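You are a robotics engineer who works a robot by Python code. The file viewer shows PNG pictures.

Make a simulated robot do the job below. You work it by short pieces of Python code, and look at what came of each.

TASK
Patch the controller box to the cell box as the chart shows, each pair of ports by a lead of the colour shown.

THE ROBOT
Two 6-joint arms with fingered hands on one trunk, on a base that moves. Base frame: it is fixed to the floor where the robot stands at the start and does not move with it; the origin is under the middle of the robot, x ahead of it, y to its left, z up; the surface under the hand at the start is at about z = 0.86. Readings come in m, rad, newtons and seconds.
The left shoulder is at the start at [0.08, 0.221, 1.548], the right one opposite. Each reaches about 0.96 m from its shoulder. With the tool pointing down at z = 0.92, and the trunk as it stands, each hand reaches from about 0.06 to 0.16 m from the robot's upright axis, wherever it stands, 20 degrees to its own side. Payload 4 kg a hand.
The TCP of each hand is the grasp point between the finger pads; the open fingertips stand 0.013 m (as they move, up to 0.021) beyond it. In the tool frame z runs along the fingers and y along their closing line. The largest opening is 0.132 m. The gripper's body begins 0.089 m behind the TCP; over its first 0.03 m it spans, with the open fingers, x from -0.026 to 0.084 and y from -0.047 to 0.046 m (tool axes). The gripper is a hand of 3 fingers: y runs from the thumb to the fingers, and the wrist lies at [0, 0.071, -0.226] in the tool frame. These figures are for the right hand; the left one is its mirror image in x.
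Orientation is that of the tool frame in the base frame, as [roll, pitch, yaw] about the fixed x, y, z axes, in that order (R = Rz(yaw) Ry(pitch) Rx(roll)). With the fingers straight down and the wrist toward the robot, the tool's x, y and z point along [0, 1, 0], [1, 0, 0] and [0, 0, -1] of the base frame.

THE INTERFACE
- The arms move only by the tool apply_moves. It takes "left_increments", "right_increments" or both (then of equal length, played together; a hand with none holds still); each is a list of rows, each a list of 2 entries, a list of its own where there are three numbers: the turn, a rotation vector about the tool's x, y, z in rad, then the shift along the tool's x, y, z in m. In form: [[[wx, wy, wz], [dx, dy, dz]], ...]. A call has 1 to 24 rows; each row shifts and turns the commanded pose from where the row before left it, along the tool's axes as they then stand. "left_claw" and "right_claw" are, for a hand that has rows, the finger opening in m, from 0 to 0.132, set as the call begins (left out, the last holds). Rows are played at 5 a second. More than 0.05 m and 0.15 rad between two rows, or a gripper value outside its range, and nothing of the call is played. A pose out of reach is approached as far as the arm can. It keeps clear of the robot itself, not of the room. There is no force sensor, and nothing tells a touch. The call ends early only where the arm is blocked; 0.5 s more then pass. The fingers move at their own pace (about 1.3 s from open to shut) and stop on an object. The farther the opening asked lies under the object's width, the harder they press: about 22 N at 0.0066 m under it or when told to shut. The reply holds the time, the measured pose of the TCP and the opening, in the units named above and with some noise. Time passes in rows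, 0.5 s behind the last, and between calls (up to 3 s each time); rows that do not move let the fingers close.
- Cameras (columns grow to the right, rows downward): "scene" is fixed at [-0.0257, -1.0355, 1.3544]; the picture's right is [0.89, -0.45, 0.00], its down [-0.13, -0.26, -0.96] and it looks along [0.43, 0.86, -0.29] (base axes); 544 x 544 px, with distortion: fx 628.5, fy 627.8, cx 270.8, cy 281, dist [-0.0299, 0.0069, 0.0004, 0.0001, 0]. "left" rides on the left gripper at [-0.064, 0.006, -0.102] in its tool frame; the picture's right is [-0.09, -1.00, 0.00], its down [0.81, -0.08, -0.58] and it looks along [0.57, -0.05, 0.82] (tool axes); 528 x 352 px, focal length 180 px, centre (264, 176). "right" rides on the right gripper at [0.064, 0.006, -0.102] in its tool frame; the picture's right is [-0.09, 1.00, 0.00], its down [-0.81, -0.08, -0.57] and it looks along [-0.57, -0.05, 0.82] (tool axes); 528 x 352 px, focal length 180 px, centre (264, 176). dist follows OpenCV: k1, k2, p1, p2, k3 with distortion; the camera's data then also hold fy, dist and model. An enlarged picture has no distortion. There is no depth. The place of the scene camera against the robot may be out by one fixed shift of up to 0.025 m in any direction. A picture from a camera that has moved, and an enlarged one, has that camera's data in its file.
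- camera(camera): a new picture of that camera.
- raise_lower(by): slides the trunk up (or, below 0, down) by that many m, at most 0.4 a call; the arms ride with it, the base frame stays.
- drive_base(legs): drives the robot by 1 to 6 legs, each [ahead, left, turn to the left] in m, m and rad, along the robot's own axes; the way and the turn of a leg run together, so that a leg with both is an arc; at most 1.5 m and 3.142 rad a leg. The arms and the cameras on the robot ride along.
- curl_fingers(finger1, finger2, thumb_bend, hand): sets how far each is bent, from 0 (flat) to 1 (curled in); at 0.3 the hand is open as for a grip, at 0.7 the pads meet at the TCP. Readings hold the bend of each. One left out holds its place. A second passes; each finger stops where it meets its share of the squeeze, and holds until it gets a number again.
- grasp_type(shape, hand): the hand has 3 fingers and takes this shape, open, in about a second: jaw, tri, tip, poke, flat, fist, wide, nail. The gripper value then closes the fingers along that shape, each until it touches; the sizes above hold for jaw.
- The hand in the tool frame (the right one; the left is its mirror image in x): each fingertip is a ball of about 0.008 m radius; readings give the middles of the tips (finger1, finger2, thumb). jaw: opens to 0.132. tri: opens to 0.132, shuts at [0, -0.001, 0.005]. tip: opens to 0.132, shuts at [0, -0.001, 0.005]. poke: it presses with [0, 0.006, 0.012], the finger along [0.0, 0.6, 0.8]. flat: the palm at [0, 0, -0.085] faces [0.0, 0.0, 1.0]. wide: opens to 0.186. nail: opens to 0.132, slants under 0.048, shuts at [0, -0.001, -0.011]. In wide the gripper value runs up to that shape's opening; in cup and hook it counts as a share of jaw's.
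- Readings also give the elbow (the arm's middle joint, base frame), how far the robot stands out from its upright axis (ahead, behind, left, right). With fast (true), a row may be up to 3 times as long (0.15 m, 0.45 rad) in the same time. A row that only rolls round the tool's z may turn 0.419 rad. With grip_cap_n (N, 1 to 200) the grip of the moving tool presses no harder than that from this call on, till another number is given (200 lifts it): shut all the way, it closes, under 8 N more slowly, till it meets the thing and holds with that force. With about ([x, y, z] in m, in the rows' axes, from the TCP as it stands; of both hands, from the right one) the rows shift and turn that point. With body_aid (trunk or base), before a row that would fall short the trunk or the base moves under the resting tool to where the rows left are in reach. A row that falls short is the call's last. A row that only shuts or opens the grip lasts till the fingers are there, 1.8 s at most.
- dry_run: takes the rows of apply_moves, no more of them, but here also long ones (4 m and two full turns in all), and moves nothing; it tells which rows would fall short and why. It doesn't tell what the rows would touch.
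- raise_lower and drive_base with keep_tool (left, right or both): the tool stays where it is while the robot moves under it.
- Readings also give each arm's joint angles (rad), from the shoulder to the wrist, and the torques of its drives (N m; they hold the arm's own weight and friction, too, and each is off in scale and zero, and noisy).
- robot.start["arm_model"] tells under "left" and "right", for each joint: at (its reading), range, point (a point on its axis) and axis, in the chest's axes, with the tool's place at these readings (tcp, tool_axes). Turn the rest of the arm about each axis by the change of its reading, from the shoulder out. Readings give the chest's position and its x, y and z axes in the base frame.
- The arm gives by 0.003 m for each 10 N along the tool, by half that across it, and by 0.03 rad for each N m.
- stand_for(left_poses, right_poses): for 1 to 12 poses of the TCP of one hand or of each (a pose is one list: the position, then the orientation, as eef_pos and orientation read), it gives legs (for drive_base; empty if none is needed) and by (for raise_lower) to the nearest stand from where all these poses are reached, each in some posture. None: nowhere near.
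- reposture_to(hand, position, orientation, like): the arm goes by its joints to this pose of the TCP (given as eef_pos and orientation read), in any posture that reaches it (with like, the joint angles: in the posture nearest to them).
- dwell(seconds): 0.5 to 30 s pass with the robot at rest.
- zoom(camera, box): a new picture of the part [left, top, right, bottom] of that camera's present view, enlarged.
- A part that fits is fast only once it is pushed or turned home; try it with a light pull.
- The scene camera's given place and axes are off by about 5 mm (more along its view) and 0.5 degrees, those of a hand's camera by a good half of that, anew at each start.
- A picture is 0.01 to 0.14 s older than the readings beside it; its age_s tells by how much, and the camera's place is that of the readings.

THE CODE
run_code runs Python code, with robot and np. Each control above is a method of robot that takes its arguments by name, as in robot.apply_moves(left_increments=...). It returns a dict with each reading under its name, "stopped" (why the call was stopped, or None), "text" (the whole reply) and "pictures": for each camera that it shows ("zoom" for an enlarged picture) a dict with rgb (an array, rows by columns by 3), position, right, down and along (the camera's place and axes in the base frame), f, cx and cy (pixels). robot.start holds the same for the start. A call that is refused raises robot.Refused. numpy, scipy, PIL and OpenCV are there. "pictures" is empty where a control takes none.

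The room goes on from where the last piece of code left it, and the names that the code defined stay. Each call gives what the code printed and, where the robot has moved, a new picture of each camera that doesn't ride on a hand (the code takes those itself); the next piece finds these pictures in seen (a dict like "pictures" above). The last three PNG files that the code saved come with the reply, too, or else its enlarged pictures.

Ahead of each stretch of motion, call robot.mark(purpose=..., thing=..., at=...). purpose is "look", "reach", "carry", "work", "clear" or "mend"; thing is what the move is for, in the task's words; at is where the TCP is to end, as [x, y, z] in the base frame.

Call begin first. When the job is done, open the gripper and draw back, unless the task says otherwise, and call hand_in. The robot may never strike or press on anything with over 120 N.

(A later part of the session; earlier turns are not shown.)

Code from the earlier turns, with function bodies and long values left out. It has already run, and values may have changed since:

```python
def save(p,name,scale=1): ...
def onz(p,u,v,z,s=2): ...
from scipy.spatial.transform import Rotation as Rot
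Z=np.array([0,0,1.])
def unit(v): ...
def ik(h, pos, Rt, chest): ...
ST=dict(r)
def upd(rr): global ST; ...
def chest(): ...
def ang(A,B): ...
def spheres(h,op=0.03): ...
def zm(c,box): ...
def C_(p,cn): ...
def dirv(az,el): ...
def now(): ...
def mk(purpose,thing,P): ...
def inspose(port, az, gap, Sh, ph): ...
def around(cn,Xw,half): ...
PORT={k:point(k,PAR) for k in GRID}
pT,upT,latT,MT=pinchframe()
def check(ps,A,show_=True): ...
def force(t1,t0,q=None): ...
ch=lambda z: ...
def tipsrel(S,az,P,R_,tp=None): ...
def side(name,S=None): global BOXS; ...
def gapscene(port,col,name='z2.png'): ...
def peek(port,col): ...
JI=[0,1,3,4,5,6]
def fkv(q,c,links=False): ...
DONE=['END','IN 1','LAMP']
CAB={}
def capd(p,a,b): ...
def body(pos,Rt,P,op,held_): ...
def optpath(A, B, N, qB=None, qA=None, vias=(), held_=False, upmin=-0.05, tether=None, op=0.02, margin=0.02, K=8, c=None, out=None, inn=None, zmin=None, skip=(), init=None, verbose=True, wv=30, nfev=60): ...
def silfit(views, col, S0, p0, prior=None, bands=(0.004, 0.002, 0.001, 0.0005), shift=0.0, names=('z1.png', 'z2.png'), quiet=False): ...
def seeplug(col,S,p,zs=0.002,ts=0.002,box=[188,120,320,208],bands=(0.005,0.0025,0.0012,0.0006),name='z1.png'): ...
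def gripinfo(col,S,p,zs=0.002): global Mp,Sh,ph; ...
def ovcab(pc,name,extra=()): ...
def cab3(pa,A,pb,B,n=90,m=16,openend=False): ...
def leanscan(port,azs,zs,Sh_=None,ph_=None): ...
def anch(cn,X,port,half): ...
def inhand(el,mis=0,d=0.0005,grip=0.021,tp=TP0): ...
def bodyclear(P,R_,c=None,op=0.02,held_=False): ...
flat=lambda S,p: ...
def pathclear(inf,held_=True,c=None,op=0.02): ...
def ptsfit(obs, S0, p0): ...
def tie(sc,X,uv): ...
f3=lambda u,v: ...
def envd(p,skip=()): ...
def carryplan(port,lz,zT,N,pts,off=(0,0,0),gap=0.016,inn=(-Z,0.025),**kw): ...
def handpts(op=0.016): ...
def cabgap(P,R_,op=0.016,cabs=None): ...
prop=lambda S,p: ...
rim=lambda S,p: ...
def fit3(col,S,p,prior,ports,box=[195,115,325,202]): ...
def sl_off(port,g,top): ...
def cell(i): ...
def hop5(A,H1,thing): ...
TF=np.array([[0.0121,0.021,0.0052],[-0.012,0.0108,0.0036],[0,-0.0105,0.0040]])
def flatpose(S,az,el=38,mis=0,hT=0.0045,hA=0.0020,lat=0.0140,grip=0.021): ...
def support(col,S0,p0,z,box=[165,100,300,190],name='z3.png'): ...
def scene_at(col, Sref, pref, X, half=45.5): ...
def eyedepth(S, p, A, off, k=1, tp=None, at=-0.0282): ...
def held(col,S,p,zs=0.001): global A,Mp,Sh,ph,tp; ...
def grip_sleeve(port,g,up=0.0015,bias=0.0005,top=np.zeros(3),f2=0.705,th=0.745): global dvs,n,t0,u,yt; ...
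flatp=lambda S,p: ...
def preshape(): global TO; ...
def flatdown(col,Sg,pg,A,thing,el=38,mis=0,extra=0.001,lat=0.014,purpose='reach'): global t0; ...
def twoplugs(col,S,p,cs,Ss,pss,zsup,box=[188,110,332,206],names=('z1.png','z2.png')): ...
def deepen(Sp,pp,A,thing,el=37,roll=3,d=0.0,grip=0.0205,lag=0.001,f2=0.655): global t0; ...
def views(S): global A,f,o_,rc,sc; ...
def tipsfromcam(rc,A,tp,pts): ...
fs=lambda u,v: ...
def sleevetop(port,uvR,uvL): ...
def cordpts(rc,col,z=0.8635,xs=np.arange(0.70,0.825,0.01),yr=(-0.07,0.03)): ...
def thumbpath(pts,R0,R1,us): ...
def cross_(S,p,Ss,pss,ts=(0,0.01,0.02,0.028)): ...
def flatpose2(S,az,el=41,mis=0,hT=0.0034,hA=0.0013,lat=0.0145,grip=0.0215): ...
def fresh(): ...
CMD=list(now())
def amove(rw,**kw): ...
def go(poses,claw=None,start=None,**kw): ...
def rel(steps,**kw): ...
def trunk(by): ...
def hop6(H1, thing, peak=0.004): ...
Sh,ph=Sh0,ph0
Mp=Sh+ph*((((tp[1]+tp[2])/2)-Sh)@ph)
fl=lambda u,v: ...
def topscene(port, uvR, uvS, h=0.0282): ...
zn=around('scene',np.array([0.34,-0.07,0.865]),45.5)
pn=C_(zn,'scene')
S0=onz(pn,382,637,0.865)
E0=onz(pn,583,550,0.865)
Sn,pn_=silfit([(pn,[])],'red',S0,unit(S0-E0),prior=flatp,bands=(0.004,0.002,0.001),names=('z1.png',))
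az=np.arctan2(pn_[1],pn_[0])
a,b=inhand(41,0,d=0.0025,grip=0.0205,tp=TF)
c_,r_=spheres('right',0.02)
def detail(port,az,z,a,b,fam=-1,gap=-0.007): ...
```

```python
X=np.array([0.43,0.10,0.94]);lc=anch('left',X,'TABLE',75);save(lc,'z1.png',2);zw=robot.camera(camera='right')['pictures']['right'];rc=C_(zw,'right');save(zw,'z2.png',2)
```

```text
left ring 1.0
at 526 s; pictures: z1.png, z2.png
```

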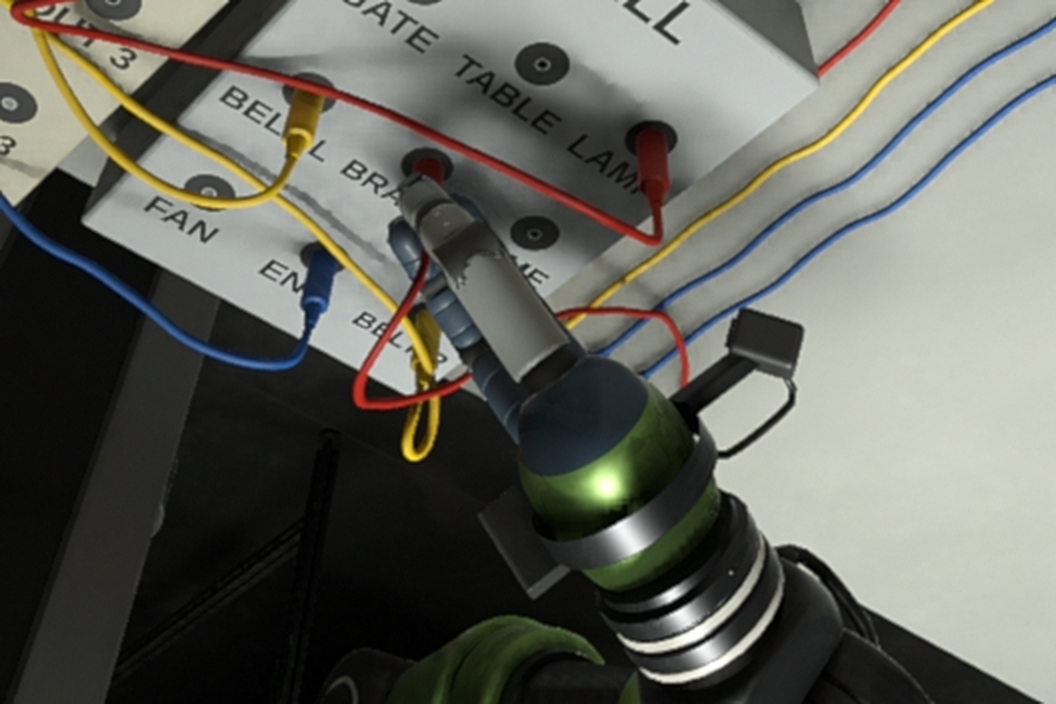

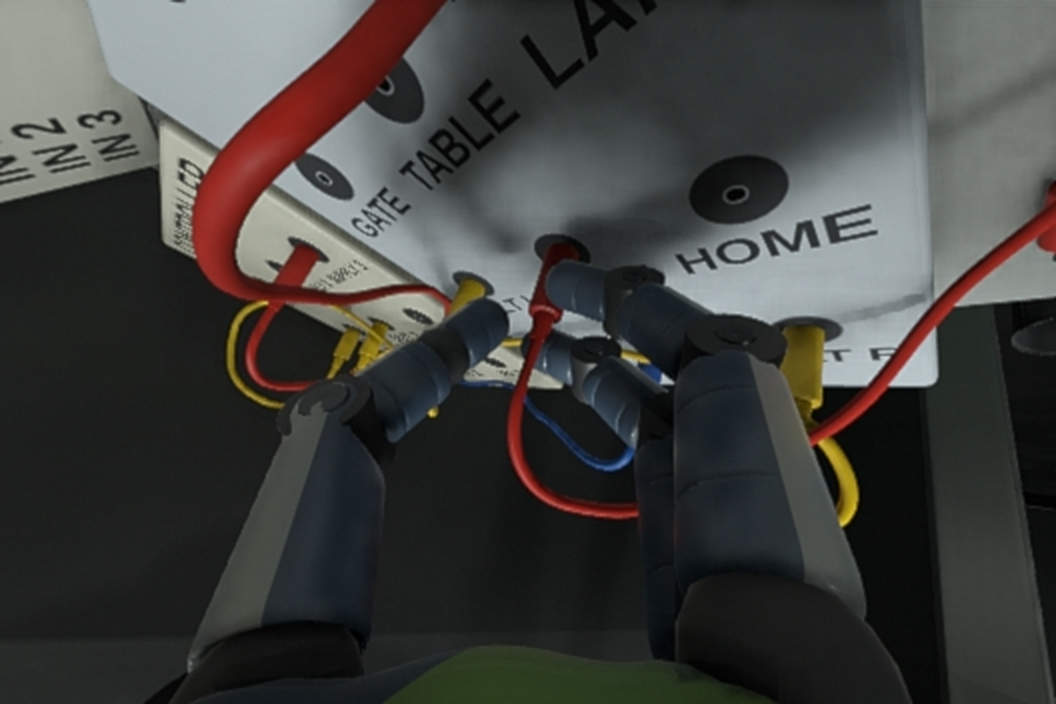

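```python
Pn,Rn=now();d_=unit(-Rn[:,2]+[0,0,0.1]);yt=unit(Rn[:,1]*[1,1,0])
mk('clear','red plug in BRAKE',Pn+d_*0.04+[0,0,0.18]);preshape();TO=np.array([[0.012,0.021,0.005],[-0.012,0.021,0.0055],[0,-0.0107,0.0043]])
rel([d_*0.006+yt*0.002,d_*0.015+yt*0.001,d_*0.02]);r=trunk(1.54-ST['chest position'][2])
print(gapscene('BRAKE','red','z3.png'))
X=np.array([0.43,0.08,0.93]);sc=anch('scene',X,'HOME',75);save(sc,'z1.png',2);lc=anch('left',X,'TABLE',60);save(lc,'z2.png',2)
```

```text
[[0.0118, 0.0218, 0.0039], [-0.0122, 0.0228, 0.0051], [0.0004, -0.0109, 0.0037]]
t 528.3 None moved [  7.0081 -23.814   33.9038] asked [  6.5237 -24.1585  33.6169] to CMD [-0.1 -0.8 -1.1] [[0.0118, 0.0218, 0.0039], [-0.0118, 0.0222, 0.0055], [0.0003, -0.0102, 0.0048]] [0.62, 0.62, 0.69]
531.0 None [0.0038, 0.1702, 1.54] to CMD [-0.5 -0.6 -2.4] [[0.0118, 0.0218, 0.0039], [-0.0118, 0.0222, 0.0055], [0.0003, -0.0102, 0.0048]]
gap by scene [0.2, 0.2, 0.1] ring 0.83
0.0002
scene ring 1.0
left ring 1.0
at 531 s; pictures: scene, z3.png, z1.png, z2.png
```

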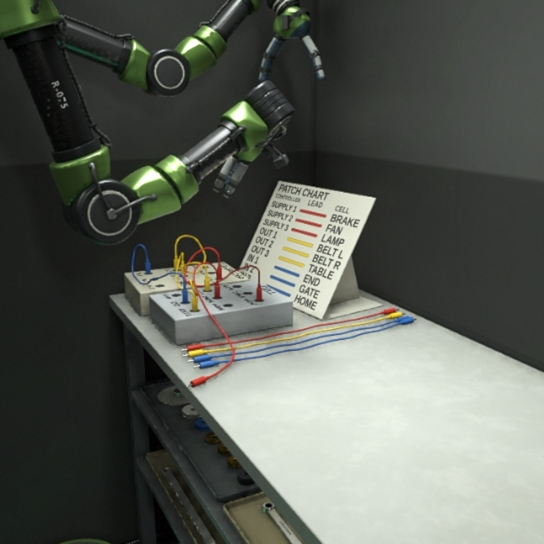

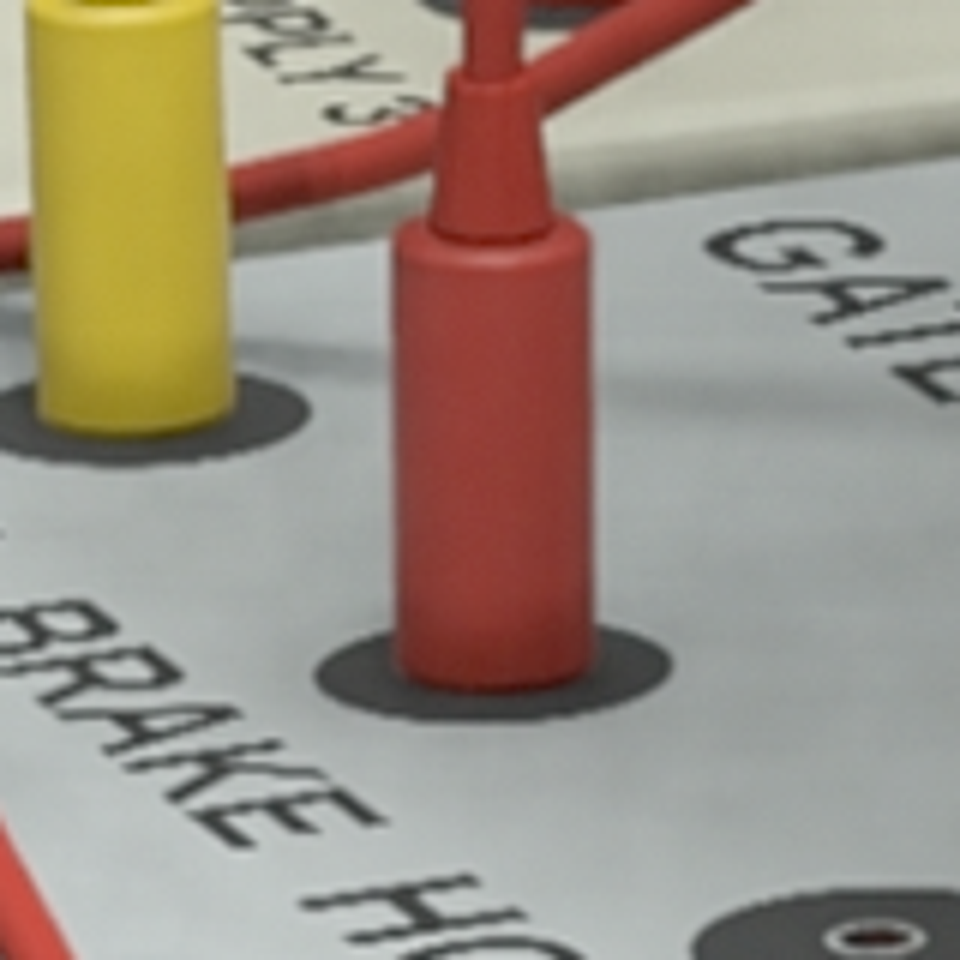

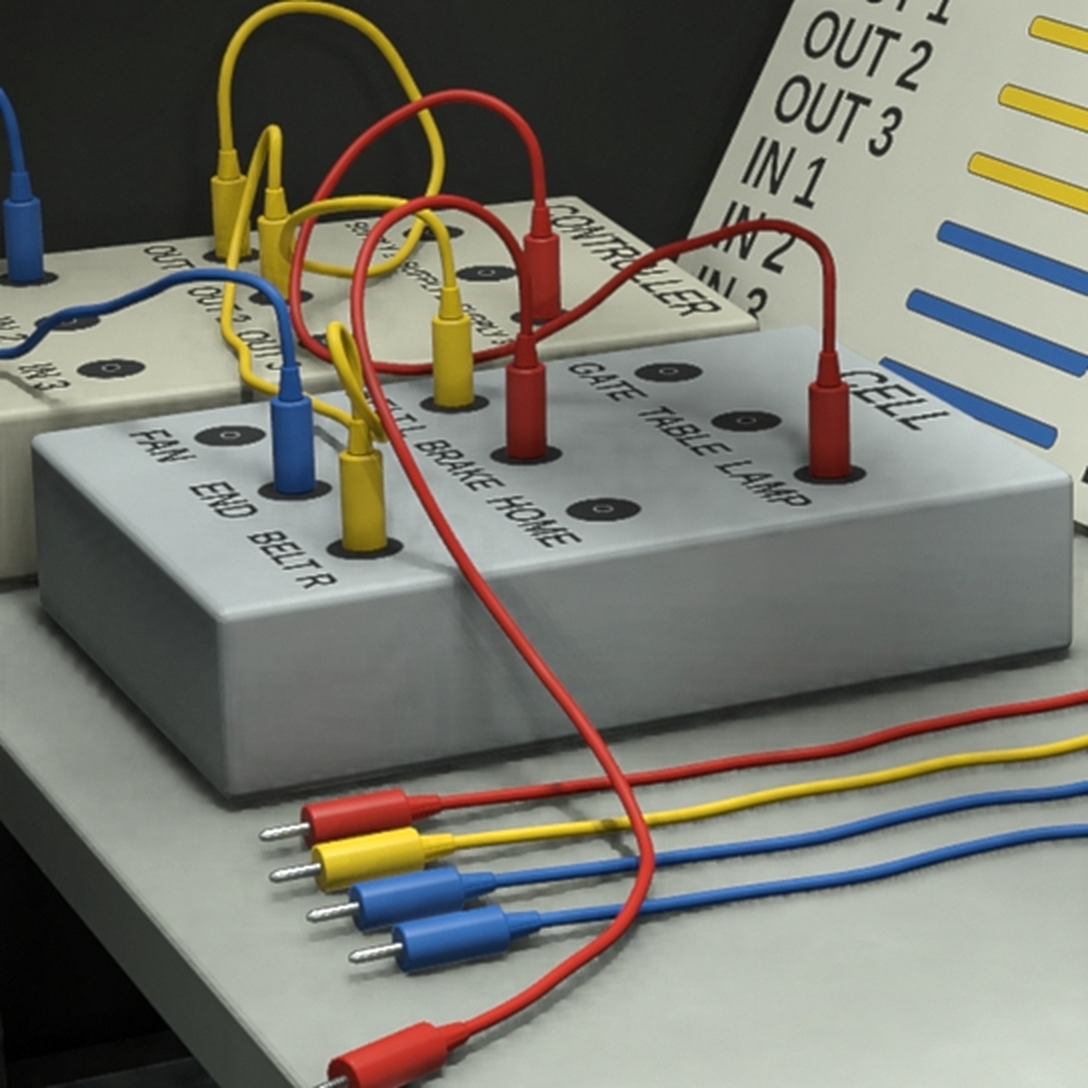

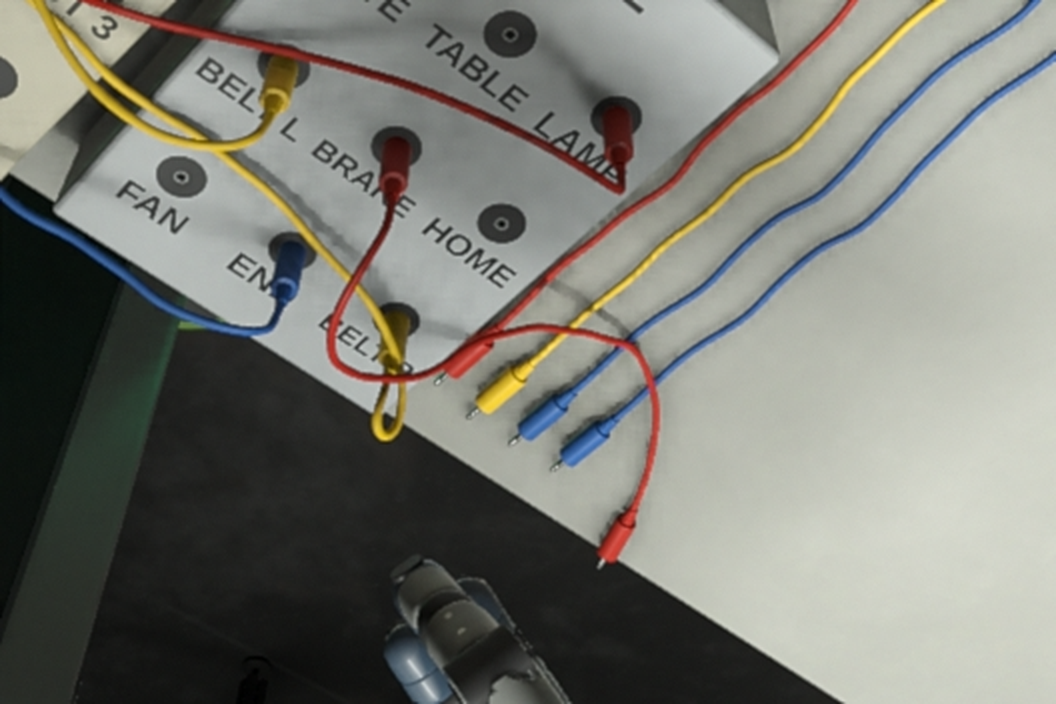

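```python
CAB['r4']=cab3(sc,[(527,335),(522,270),(495,220),(440,200),(385,220),(358,290),(365,370),(410,470),(470,570),(540,670),(605,760),(645,850),(630,915),(570,965),(510,1008),(468,1028)],
 lc,[(393,198),(383,235),(355,280),(332,330),(340,365),(385,380),(435,370),(480,338),(540,327),(600,338),(640,355),(656,400),(650,460),(633,510)],m=18);print(np.round(CAB['r4'],3).tolist())
G=flatpose(Sn+[0,0,0.0016],az,41,0,hT=0.0036,hA=0.0022,lat=0.0145,grip=0.0215);A=tuple(CMD);B=(G[0]+[0,0,0.018],G[1]);qB=[x for x in ik('right',*B,chest()) if x[0][5]<0][0][0];print(qB,bodyclear(*G))
ps,inf=optpath(A,B,24,wlim=0.3,qlim=0.35,qB=qB,inn=(-Z,0.03),margin=0.05);print(np.round([p+R_@MT for p,R_ in ps][::2],3).tolist());pathclear(inf,False);print(np.round(inf['Q'][::4],2))
X=np.array([0.48,0.36,0.96]);sc=anch('scene',X,'IN 3',50);ovcab(sc,'z1.png');lc=anch('left',X,'SUPPLY 2',60);ovcab(lc,'z2.png')
```

```text
miss 0.8 mm, length 0.418
[[0.47, 0.192, 0.96], [0.465, 0.193, 0.984], [0.447, 0.192, 0.999], [0.426, 0.18, 1.0], [0.411, 0.165, 0.989], [0.403, 0.147, 0.974], [0.402, 0.128, 0.959], [0.406, 0.112, 0.941], [0.413, 0.098, 0.922], [0.42, 0.081, 0.906], [0.424, 0.06, 0.893], [0.427, 0.038, 0.882], [0.426, 0.016, 0.872], [0.42, -0.007, 0.868], [0.406, -0.027, 0.866], [0.388, -0.044, 0.864], [0.369, -0.059, 0.864], [0.348, -0.073, 0.865]]
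[-0.2346  0.0008  0.      1.3772 -0.7262 -1.7015 -2.4708] ([-0.23, 0.02, 0.0, 1.3, -0.72, -1.66, -2.43], 0.35, {'table': 0, 'cables': 17})
{'cost': 1.3, 'pen': {'len': 0.07, 'rot': 0.6, 'q': 0.29, 'acc': 0.06, 'qacc': 0.27}, 'clear': {'table': 0.03, 'cables': 0.031}, 'wmax': 0.251, 'vmax': 0.025}
[[0.476, 0.169, 1.166], [0.465, 0.148, 1.136], [0.453, 0.122, 1.103], [0.438, 0.09, 1.069], [0.421, 0.056, 1.037], [0.401, 0.022, 1.008], [0.38, -0.01, 0.984], [0.36, -0.039, 0.963], [0.342, -0.065, 0.944], [0.33, -0.079, 0.924], [0.328, -0.083, 0.907], [0.328, -0.083, 0.889]]
table [99, 99, 99, 99, 99, 99, 99, 99, 99, 99, 99, 99, 99, 99, 96, 88, 80, 72, 64, 56, 48, 40, 30, 22, 18]
cables [99, 99, 99, 99, 99, 99, 97, 90, 80, 72, 74, 85, 97, 99, 94, 82, 73, 66, 61, 52, 44, 38, 31, 27, 24]
[[-0.09  0.18  0.    1.94  1.07 -1.51  2.79]
 [-0.13  0.05  0.    2.08  0.95 -1.66  2.13]
 [-0.14 -0.2   0.    2.19  0.67 -1.82  1.09]
 [-0.01 -0.39  0.    2.18  0.22 -1.86 -0.05]
 [ 0.09 -0.35  0.    2.08 -0.27 -1.86 -1.15]
 [-0.03 -0.15  0.    1.77 -0.6  -1.82 -2.  ]
 [-0.23  0.    0.    1.38 -0.73 -1.7  -2.47]]
scene ring 1.0
left ring 1.0
at 531 s; pictures: z1.png, z2.png
```

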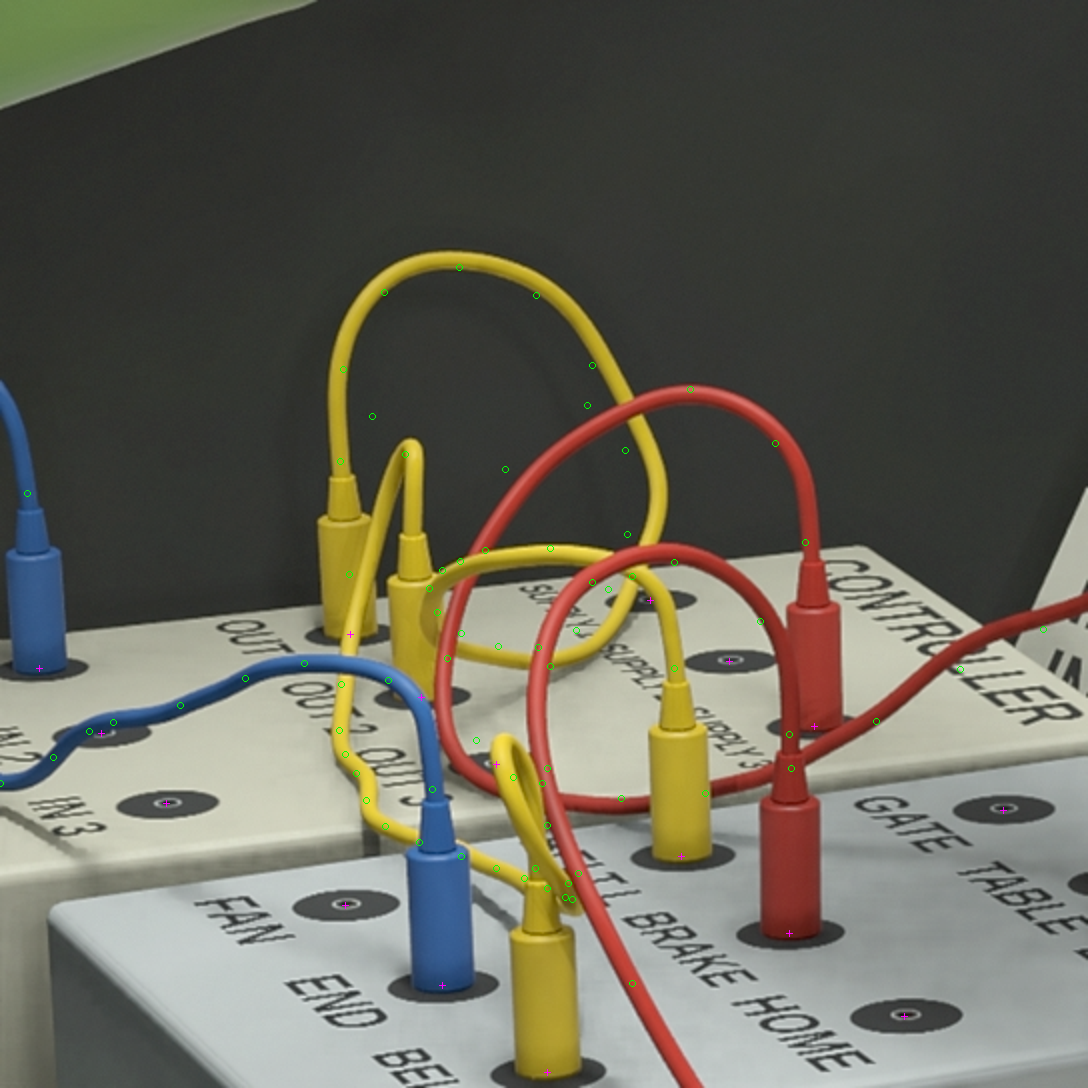

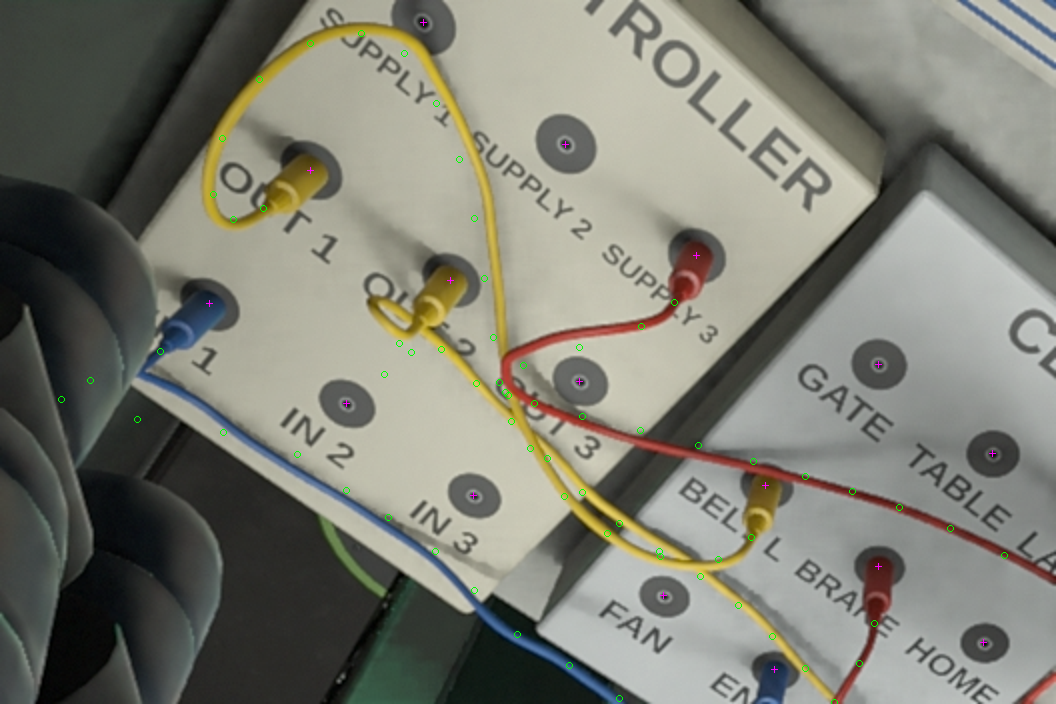

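```python
CAB['yel6']=cab3(sc,[(677,680),(670,615),(640,570),(580,553),(510,555),(455,572),(428,610),(445,645),(500,660),(560,660),(605,635),(635,580),(658,510),(650,445),(620,375),(570,305),(510,268),(450,260),(385,285),(345,345),(337,410),(341,475)],
 lc,[(755,535),(735,560),(690,568),(635,552),(575,512),(530,440),(507,370),(497,280),(485,190),(455,110),(420,52),(385,32),(330,35),(270,75),(225,130),(209,185),(222,220),(250,218),(268,207)],m=22);print(np.round((CAB['yel6'][10:]-PORT['SUPPLY 1'])*1e3).astype(int).tolist())
CAB['red8'][:7]=cab3(sc,[(812,560),(800,470),(760,415),(690,393),(610,418),(530,475),(470,570),(445,670),(450,745)],lc,[(678,300),(660,320),(610,330),(555,337),(520,350),(505,372),(510,392),(530,402)],m=7)
print(gapscene('OUT 2','yellow','z3.png'))
if check(ps,A):
    mk('reach','second red lead, second plug',G[0]);go(ps,fast=True,grip_cap_n=15);print(ST['right_joint angles'],ST['right_fingertips'])
```

```text
miss 0.7 mm, length 0.414
[[-42, -53, 5], [-29, -38, 3], [-16, -25, 9], [-5, -12, 19], [2, 1, 32], [0, 12, 48], [-9, 17, 65], [-23, 20, 77], [-42, 19, 82], [-60, 14, 76], [-71, 9, 61], [-74, 5, 42]]
miss 0.8 mm, length 0.158
gap by scene [6.2, 3.0, -0.2] ring 0.65
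0.003
right 24 rows; far: [] min margin 0.14 max step 0.29 end q [-0.23  0.    0.    1.38 -0.73 -1.7  -2.47]
right clear {'table': (0.018, 23, 2), 'back': (0.331, 0, 8), 'left': (0.327, 0, 2), 'cell': (0.098, 10, 2), 'ctrl': (0.233, 6, 2), 'chart': (0.256, 23, 10)}
every row is in reach
t 536.5 err [-1.  -0.  -0.8] to CMD [-1.  -0.  -0.8] [ 0.001 -0.004  0.002] cz 1.5401
[-0.244, -0.012, 0.0, 1.398, -0.723, -1.709, -2.47] [[0.0118, 0.0218, 0.0039], [-0.0118, 0.0222, 0.0055], [0.0003, -0.0102, 0.0048]]
at 536 s; pictures: scene, z3.png
```

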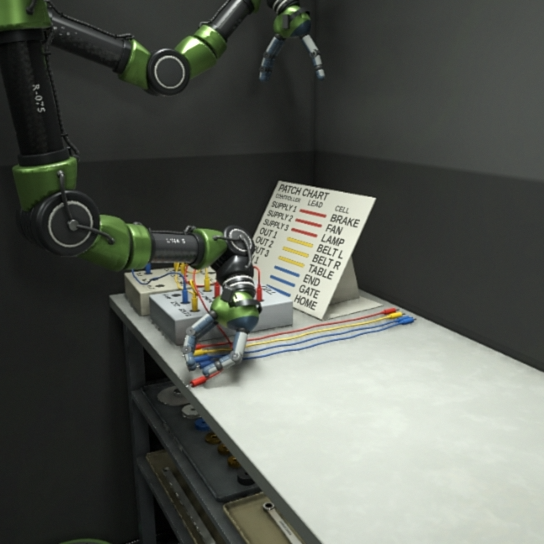

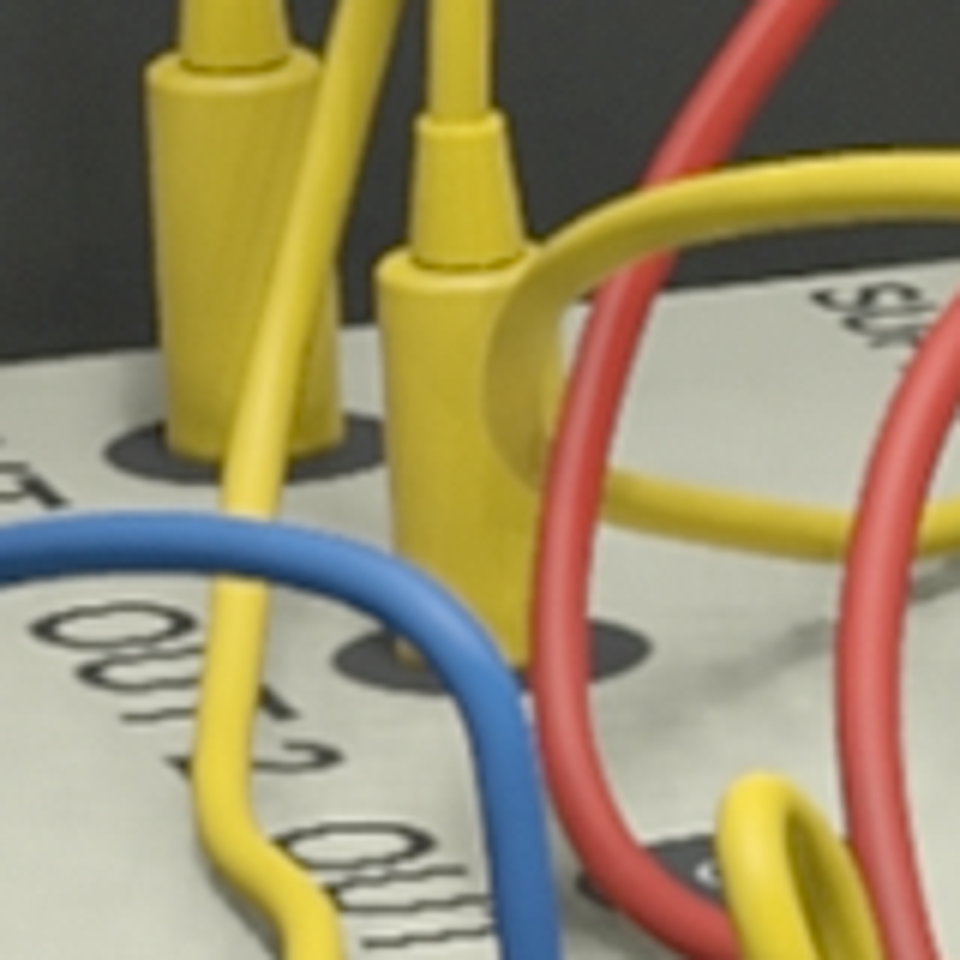

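```python
Sg,pg,A=seeplug('red',Sn+[0,0,0.0016],pn_,zs=0.00005);azg=np.arctan2(pg[1],pg[0]);print(tipsrel(Sg,azg,*A).tolist(),(A[0]-CMD[0])*1e3);zA=side('z2.png',Sg+[0.01,0.005,0.012])
z_=zm('right',[150,60,380,213]);rc=C_(z_,'right');save(z_,'z3.png',2)
```

```text
S [ 0.3059 -0.0866  0.8666] az -159.3 tilt 0.5 misfit [0.106] shift [] bleed [0.]
[[2.8, -5.2, 37.5], [15.8, -16.5, 20.8], [21.3, 17.0, 19.8]] [-0.7373 -0.0078 -1.8364]
at 536 s; pictures: z1.png, z2.png, z3.png
```

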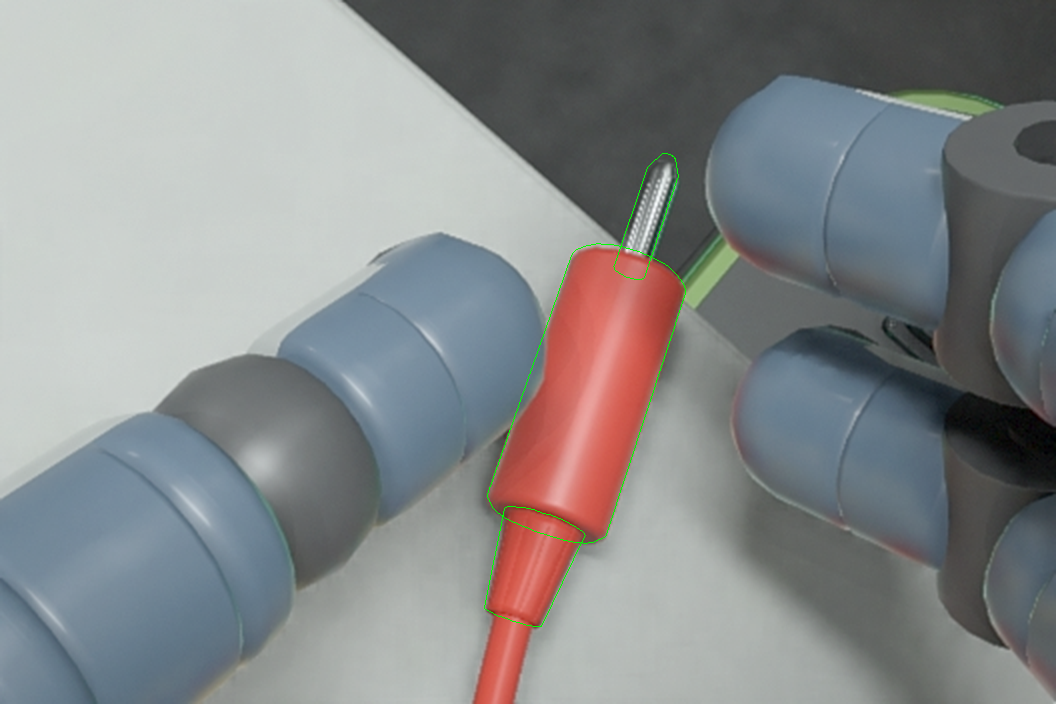

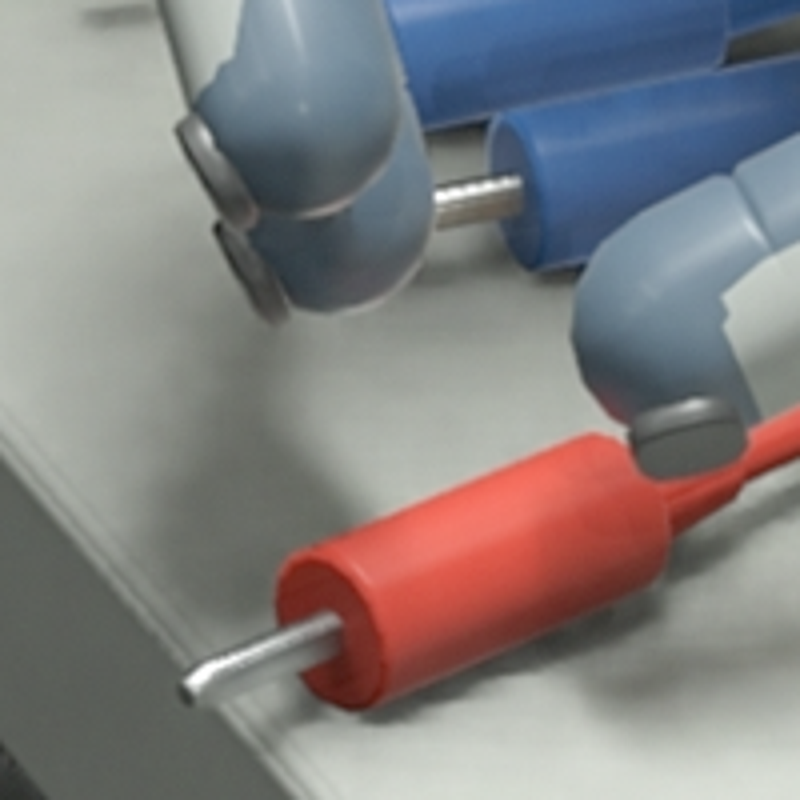

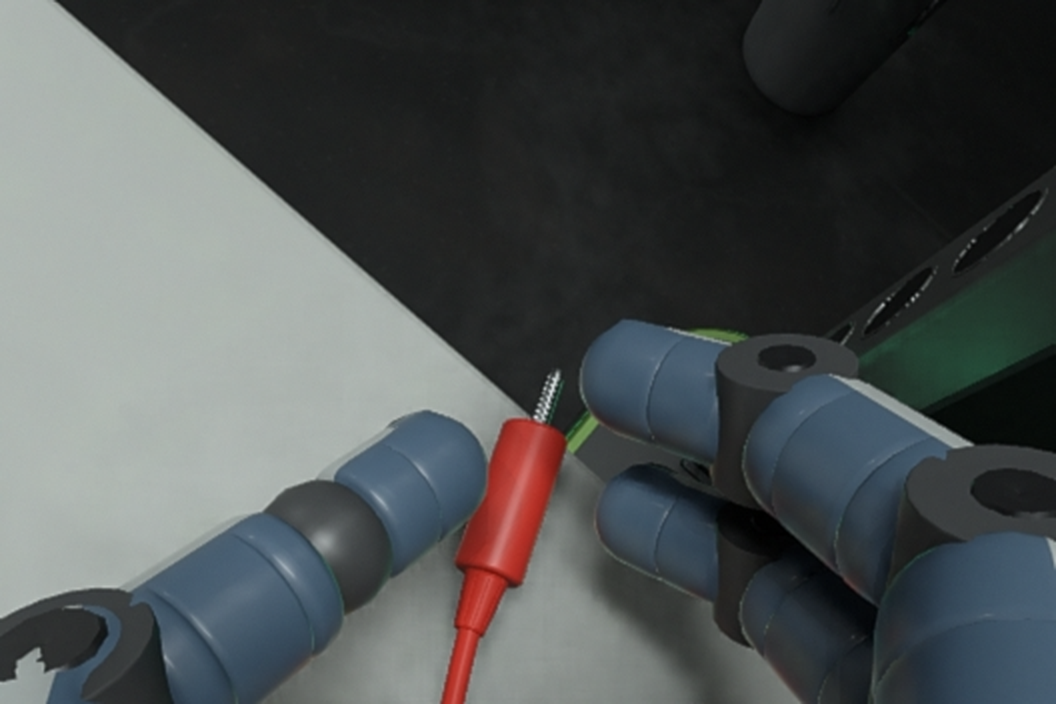

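```python
e1,e2=onz(rc,55,0,0.8606),onz(rc,520,405,0.8606);print(e1,e2)
G=flatpose(Sg,azg,41,0,hT=0.0036,hA=0.0022,lat=0.0148,grip=0.0215);left_=np.cross(Z,dirv(azg,0));o=CMD[0]-A[0];print(o*1e3)
mk('reach','second red lead, second plug',G[0]);t0=ST['right_joint torques'];oo=o*[0.5,0.5,0]
go([(G[0]+oo+Z*0.011+left_*0.0008,G[1]),(G[0]+oo+Z*0.005+left_*0.0004,G[1]),(G[0]+oo+Z*0.001,G[1]),(G[0]+oo-Z*0.0015,G[1])]);print(force(ST['right_joint torques'],t0),ST['right_fingertips'])
Sg2,pg2,A2=seeplug('red',Sg,pg,zs=0.00005);az2=np.arctan2(pg2[1],pg2[0]);tr=tipsrel(Sg2,az2,*A2,tp=ST['right_fingertips']);print(tr.tolist(),(A2[0]-G[0])*1e3)
if tr[2,2]<4.6 and 3.0<tr[1,2]<6 and 18<tr[2,0]<25:
    r=upd(robot.curl_fingers(finger2=0.73,hand='right'));print(r['right_bend'],r['right_fingertips'])
```

```text
[ 0.3016 -0.2038  0.8606] [ 0.301  -0.0924  0.8606]
[0.7373 0.0078 1.8364]
t 537.9 err [-0.5 -0.7  1.3] to CMD [-0.5 -0.7  1.3] [-0.002 -0.001  0.001] cz 1.5402
[ 0.7059  2.9682 -8.2769] [[0.0118, 0.0218, 0.0039], [-0.0118, 0.0222, 0.0055], [0.0005, -0.0093, 0.0041]]
S [ 0.3054 -0.0876  0.8666] az -157.8 tilt 0.6 misfit [0.135] shift [] bleed [0.6]
[[4.8, -8.0, 22.2], [17.0, -18.8, 5.0], [20.9, 14.8, 4.5]] [-0.3378 -1.0589  0.0251]
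[0.62, 0.7, 0.69] [[0.0118, 0.0218, 0.0039], [-0.0125, 0.0098, 0.0033], [0.0002, -0.0113, 0.0042]]
at 539 s; pictures: scene, z1.png
```

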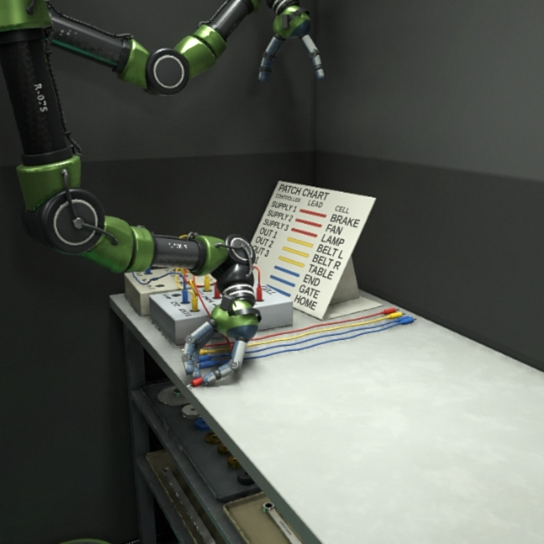

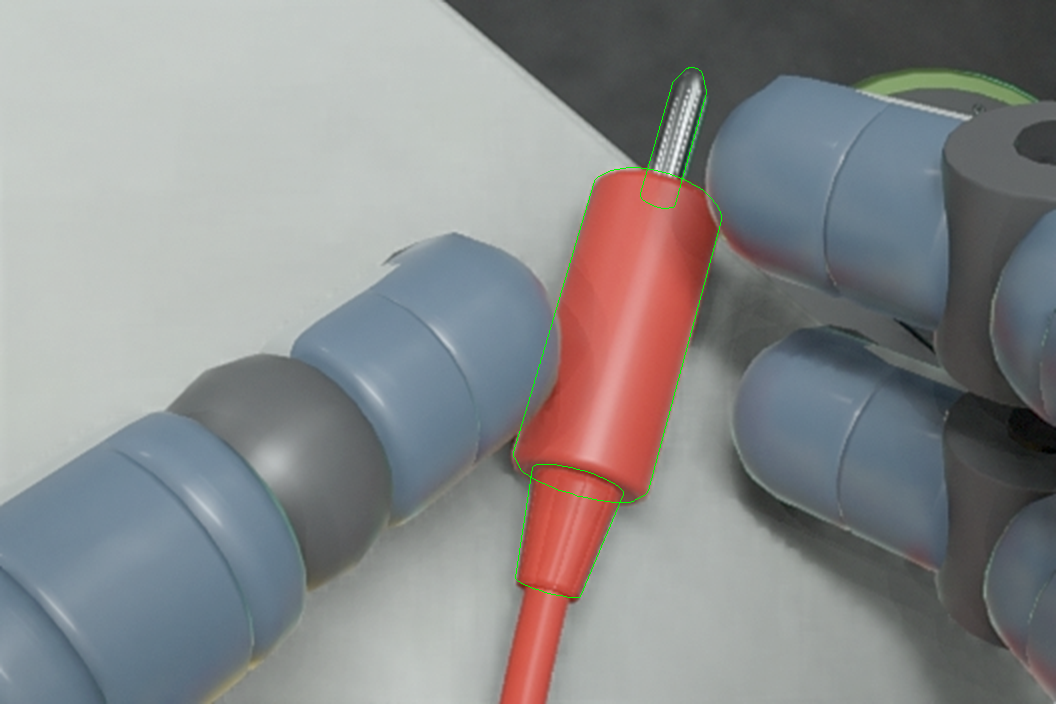

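```python
Sg3,pg3,A3=gripinfo('red',Sg2,pg2,zs=0.00005);tp=np.array(ST['right_fingertips']);print(tipsrel(Sg3,np.arctan2(pg3[1],pg3[0]),*A3,tp=tp).tolist(),force(ST['right_joint torques'],t0),(A3[0]-CMD[0])*1e3);zA=side('z2.png',Sg3+[0.01,0.005,0.006])
z_=zm('right',[150,60,380,213]);rc=C_(z_,'right');save(z_,'z3.png',2)
```

```text
S [ 0.3081 -0.0879  0.8667] az -160.3 tilt 0.8 misfit [0.122] shift [] bleed [0.2]
tips [[0.0118, 0.0218, 0.0039], [-0.0125, 0.0098, 0.0033], [0.0002, -0.0113, 0.0042]] d,grip,angle [ 3.6 21.2 41.9] axial A-T 0.3 tip distance 24.6
[[3.2, -11.1, 22.7], [21.3, -12.0, 2.6], [21.1, 12.6, 4.1]] [  3.7864  -1.356  -13.1705] [-0.1822  0.9053  2.0292]
at 539 s; pictures: z1.png, z2.png, z3.png
```

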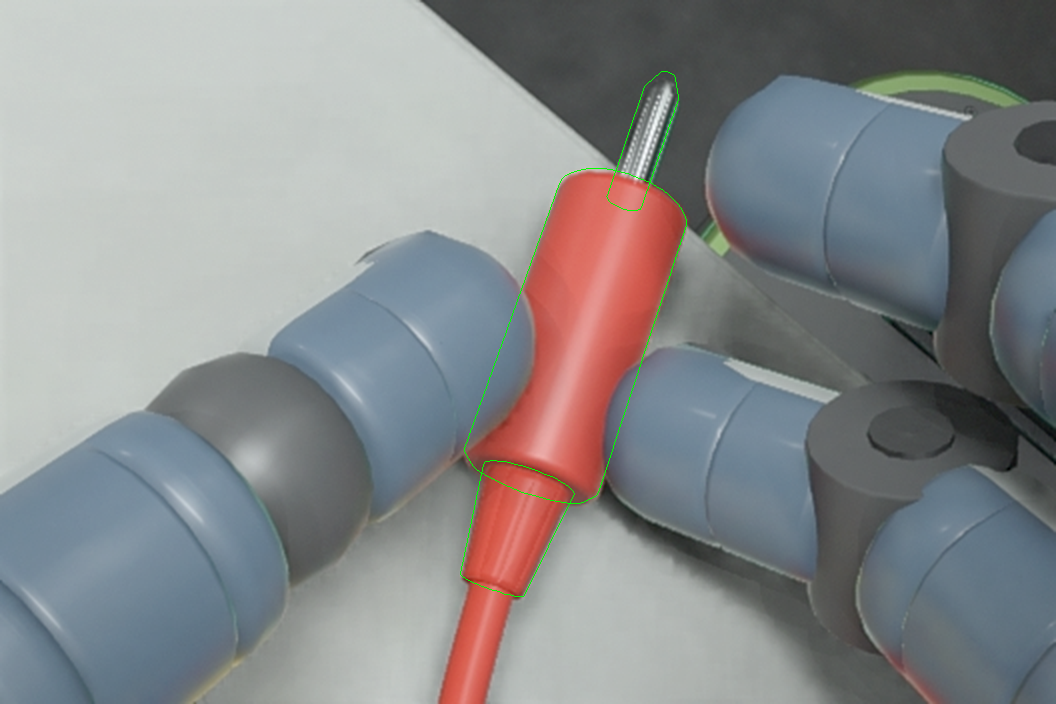

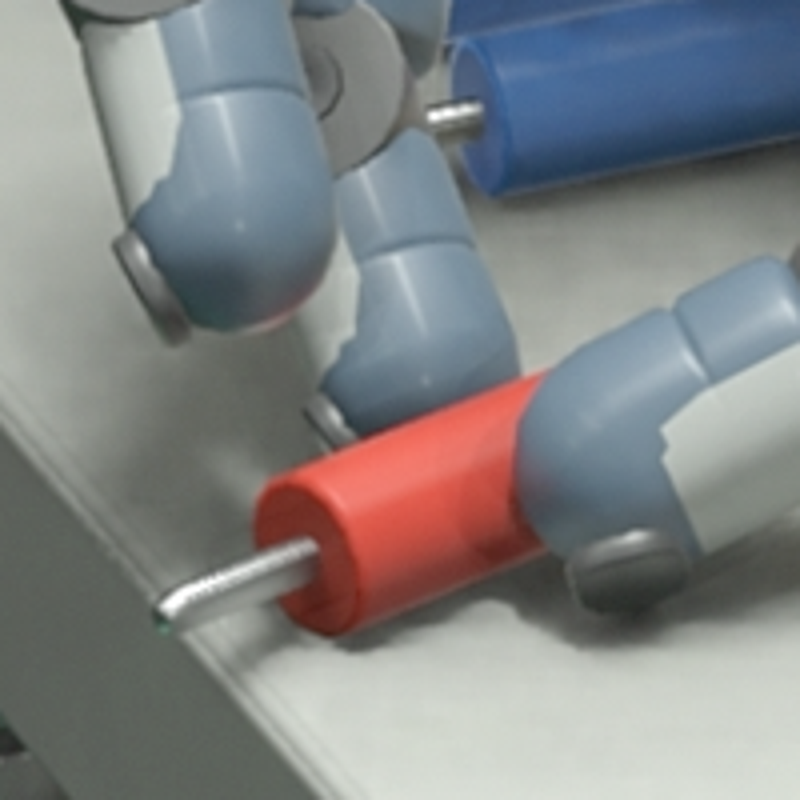

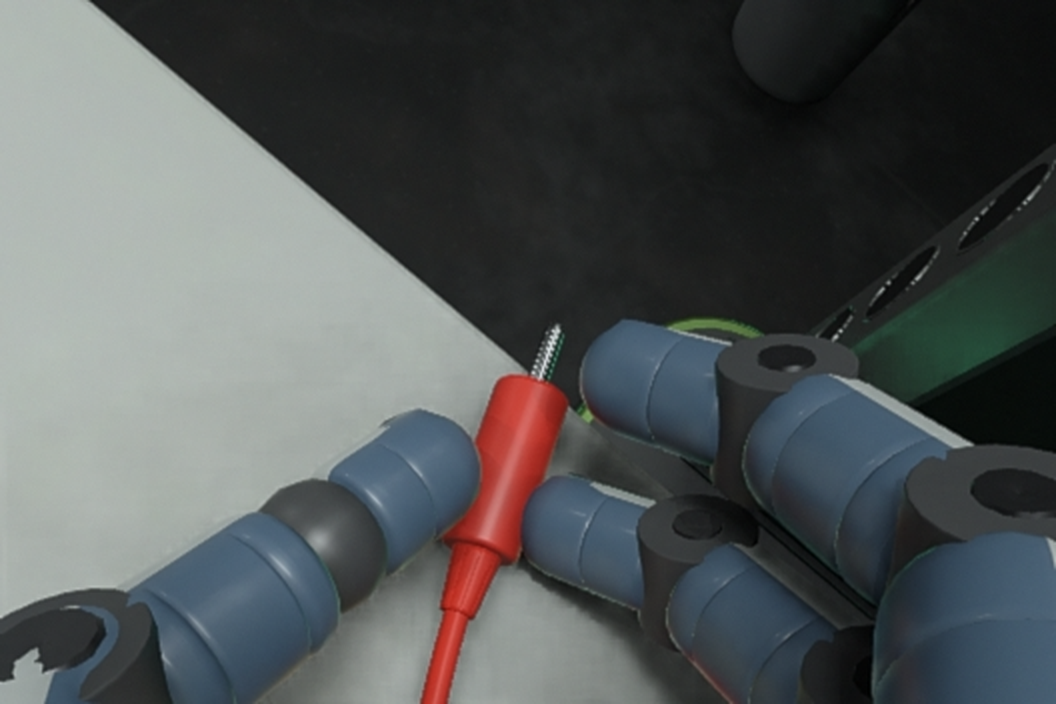

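```python
xe=0.301;pt_=dirv(np.radians(-104),0);M0=CMD[0]+CMD[1]@Mp;M1=np.array([xe+0.0058,-0.108,M0[2]+0.0017]);dA=np.radians(-104)-np.arctan2(pg3[1],pg3[0]);ps=[]
for u,w in zip((0.04,0.16,0.33,0.52,0.7,0.85,0.95,1),(0.06,0.2,0.36,0.53,0.7,0.85,0.95,1)):
    R_=Rot.from_rotvec(Z*dA*w).as_matrix()@CMD[1];M=M0+(M1-M0)*np.array([u**1.5,u,1]);ps.append((M-R_@Mp,R_))
print(bodyclear(*ps[-1]),[round(ang(a[1],b[1]),2) for a,b in zip([CMD]+ps,ps)])
if check(ps,tuple(CMD)):
    mk('carry','second red lead, second plug (to the table edge for a deeper grip)',ps[-1][0]);go(ps);print(ST['right_fingertips'])
```

```text
([-0.48, -0.38, 0.0, 1.67, -0.84, -1.14, -2.9], 0.1, {'table': 0, 'cables': 11}) [np.float64(0.06), np.float64(0.14), np.float64(0.16), np.float64(0.17), np.float64(0.17), np.float64(0.15), np.float64(0.1), np.float64(0.05)]
right 8 rows; far: [] min margin 0.10 max step 0.09 end q [-0.48 -0.38  0.    1.67 -0.84 -1.14 -2.9 ]
right clear {'table': (0.0, 0, 2), 'back': (0.419, 0, 10), 'left': (0.396, 3, 10), 'cell': (0.073, 4, 9), 'ctrl': (0.211, 3, 10), 'chart': (0.251, 0, 10)}
every row is in reach
Traceback (most recent call last):
  File "code529", line 6, in <module>
    mk('carry','second red lead, second plug (to the table edge for a deeper grip)',ps[-1][0]);go(ps);print(ST['right_fingertips'])
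                                                                                               ~~^^^^
  File "code487", line 12, in go
    rr=amove(rw[:n],**a);rw=rw[n:];first=False
  File "code487", line 3, in amove
    rr=upd(robot.apply_moves(right_increments=rw,**kw));P,R_=CMD
           ~~~~~~~~~~~~~~~~~^^^^^^^^^^^^^^^^^^^^^^^^^^
Refused: row 3 steps farther than a row can; nothing moved
at 539 s; pictures: scene
```

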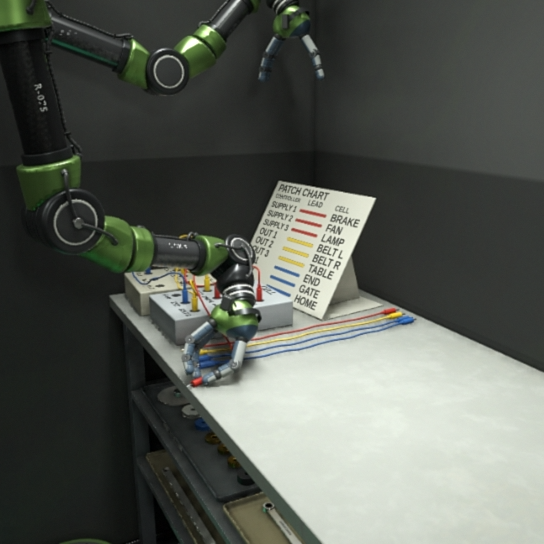

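```python
Pn,Rn=now();S6,p6,A=seeplug('red',Pn+Rn@Sh,Rn@ph,zs=0.0003,ts=0.005,box=[188,110,332,206]);tp=np.array(ST['right_fingertips']);print(np.round(A[0]+tp@A[1].T,4).tolist(),S6-p6*0.021,force(ST['right_joint torques'],t0));zA=side('z2.png',S6+[0.0,0.012,0.004])
z_=zm('right',[150,60,380,213]);rc=C_(z_,'right');save(z_,'z3.png',2)
```

```text
S [ 0.3083 -0.0879  0.8673] az -160.2 tilt 1.9 misfit [0.112] shift [] bleed [-0.]
[[0.3074, -0.0763, 0.8894], [0.3242, -0.0694, 0.8692], [0.3322, -0.0927, 0.8708]] [ 0.328  -0.0808  0.8666] [  3.7864  -1.356  -13.1705]
at 539 s; pictures: z1.png, z2.png, z3.png
```

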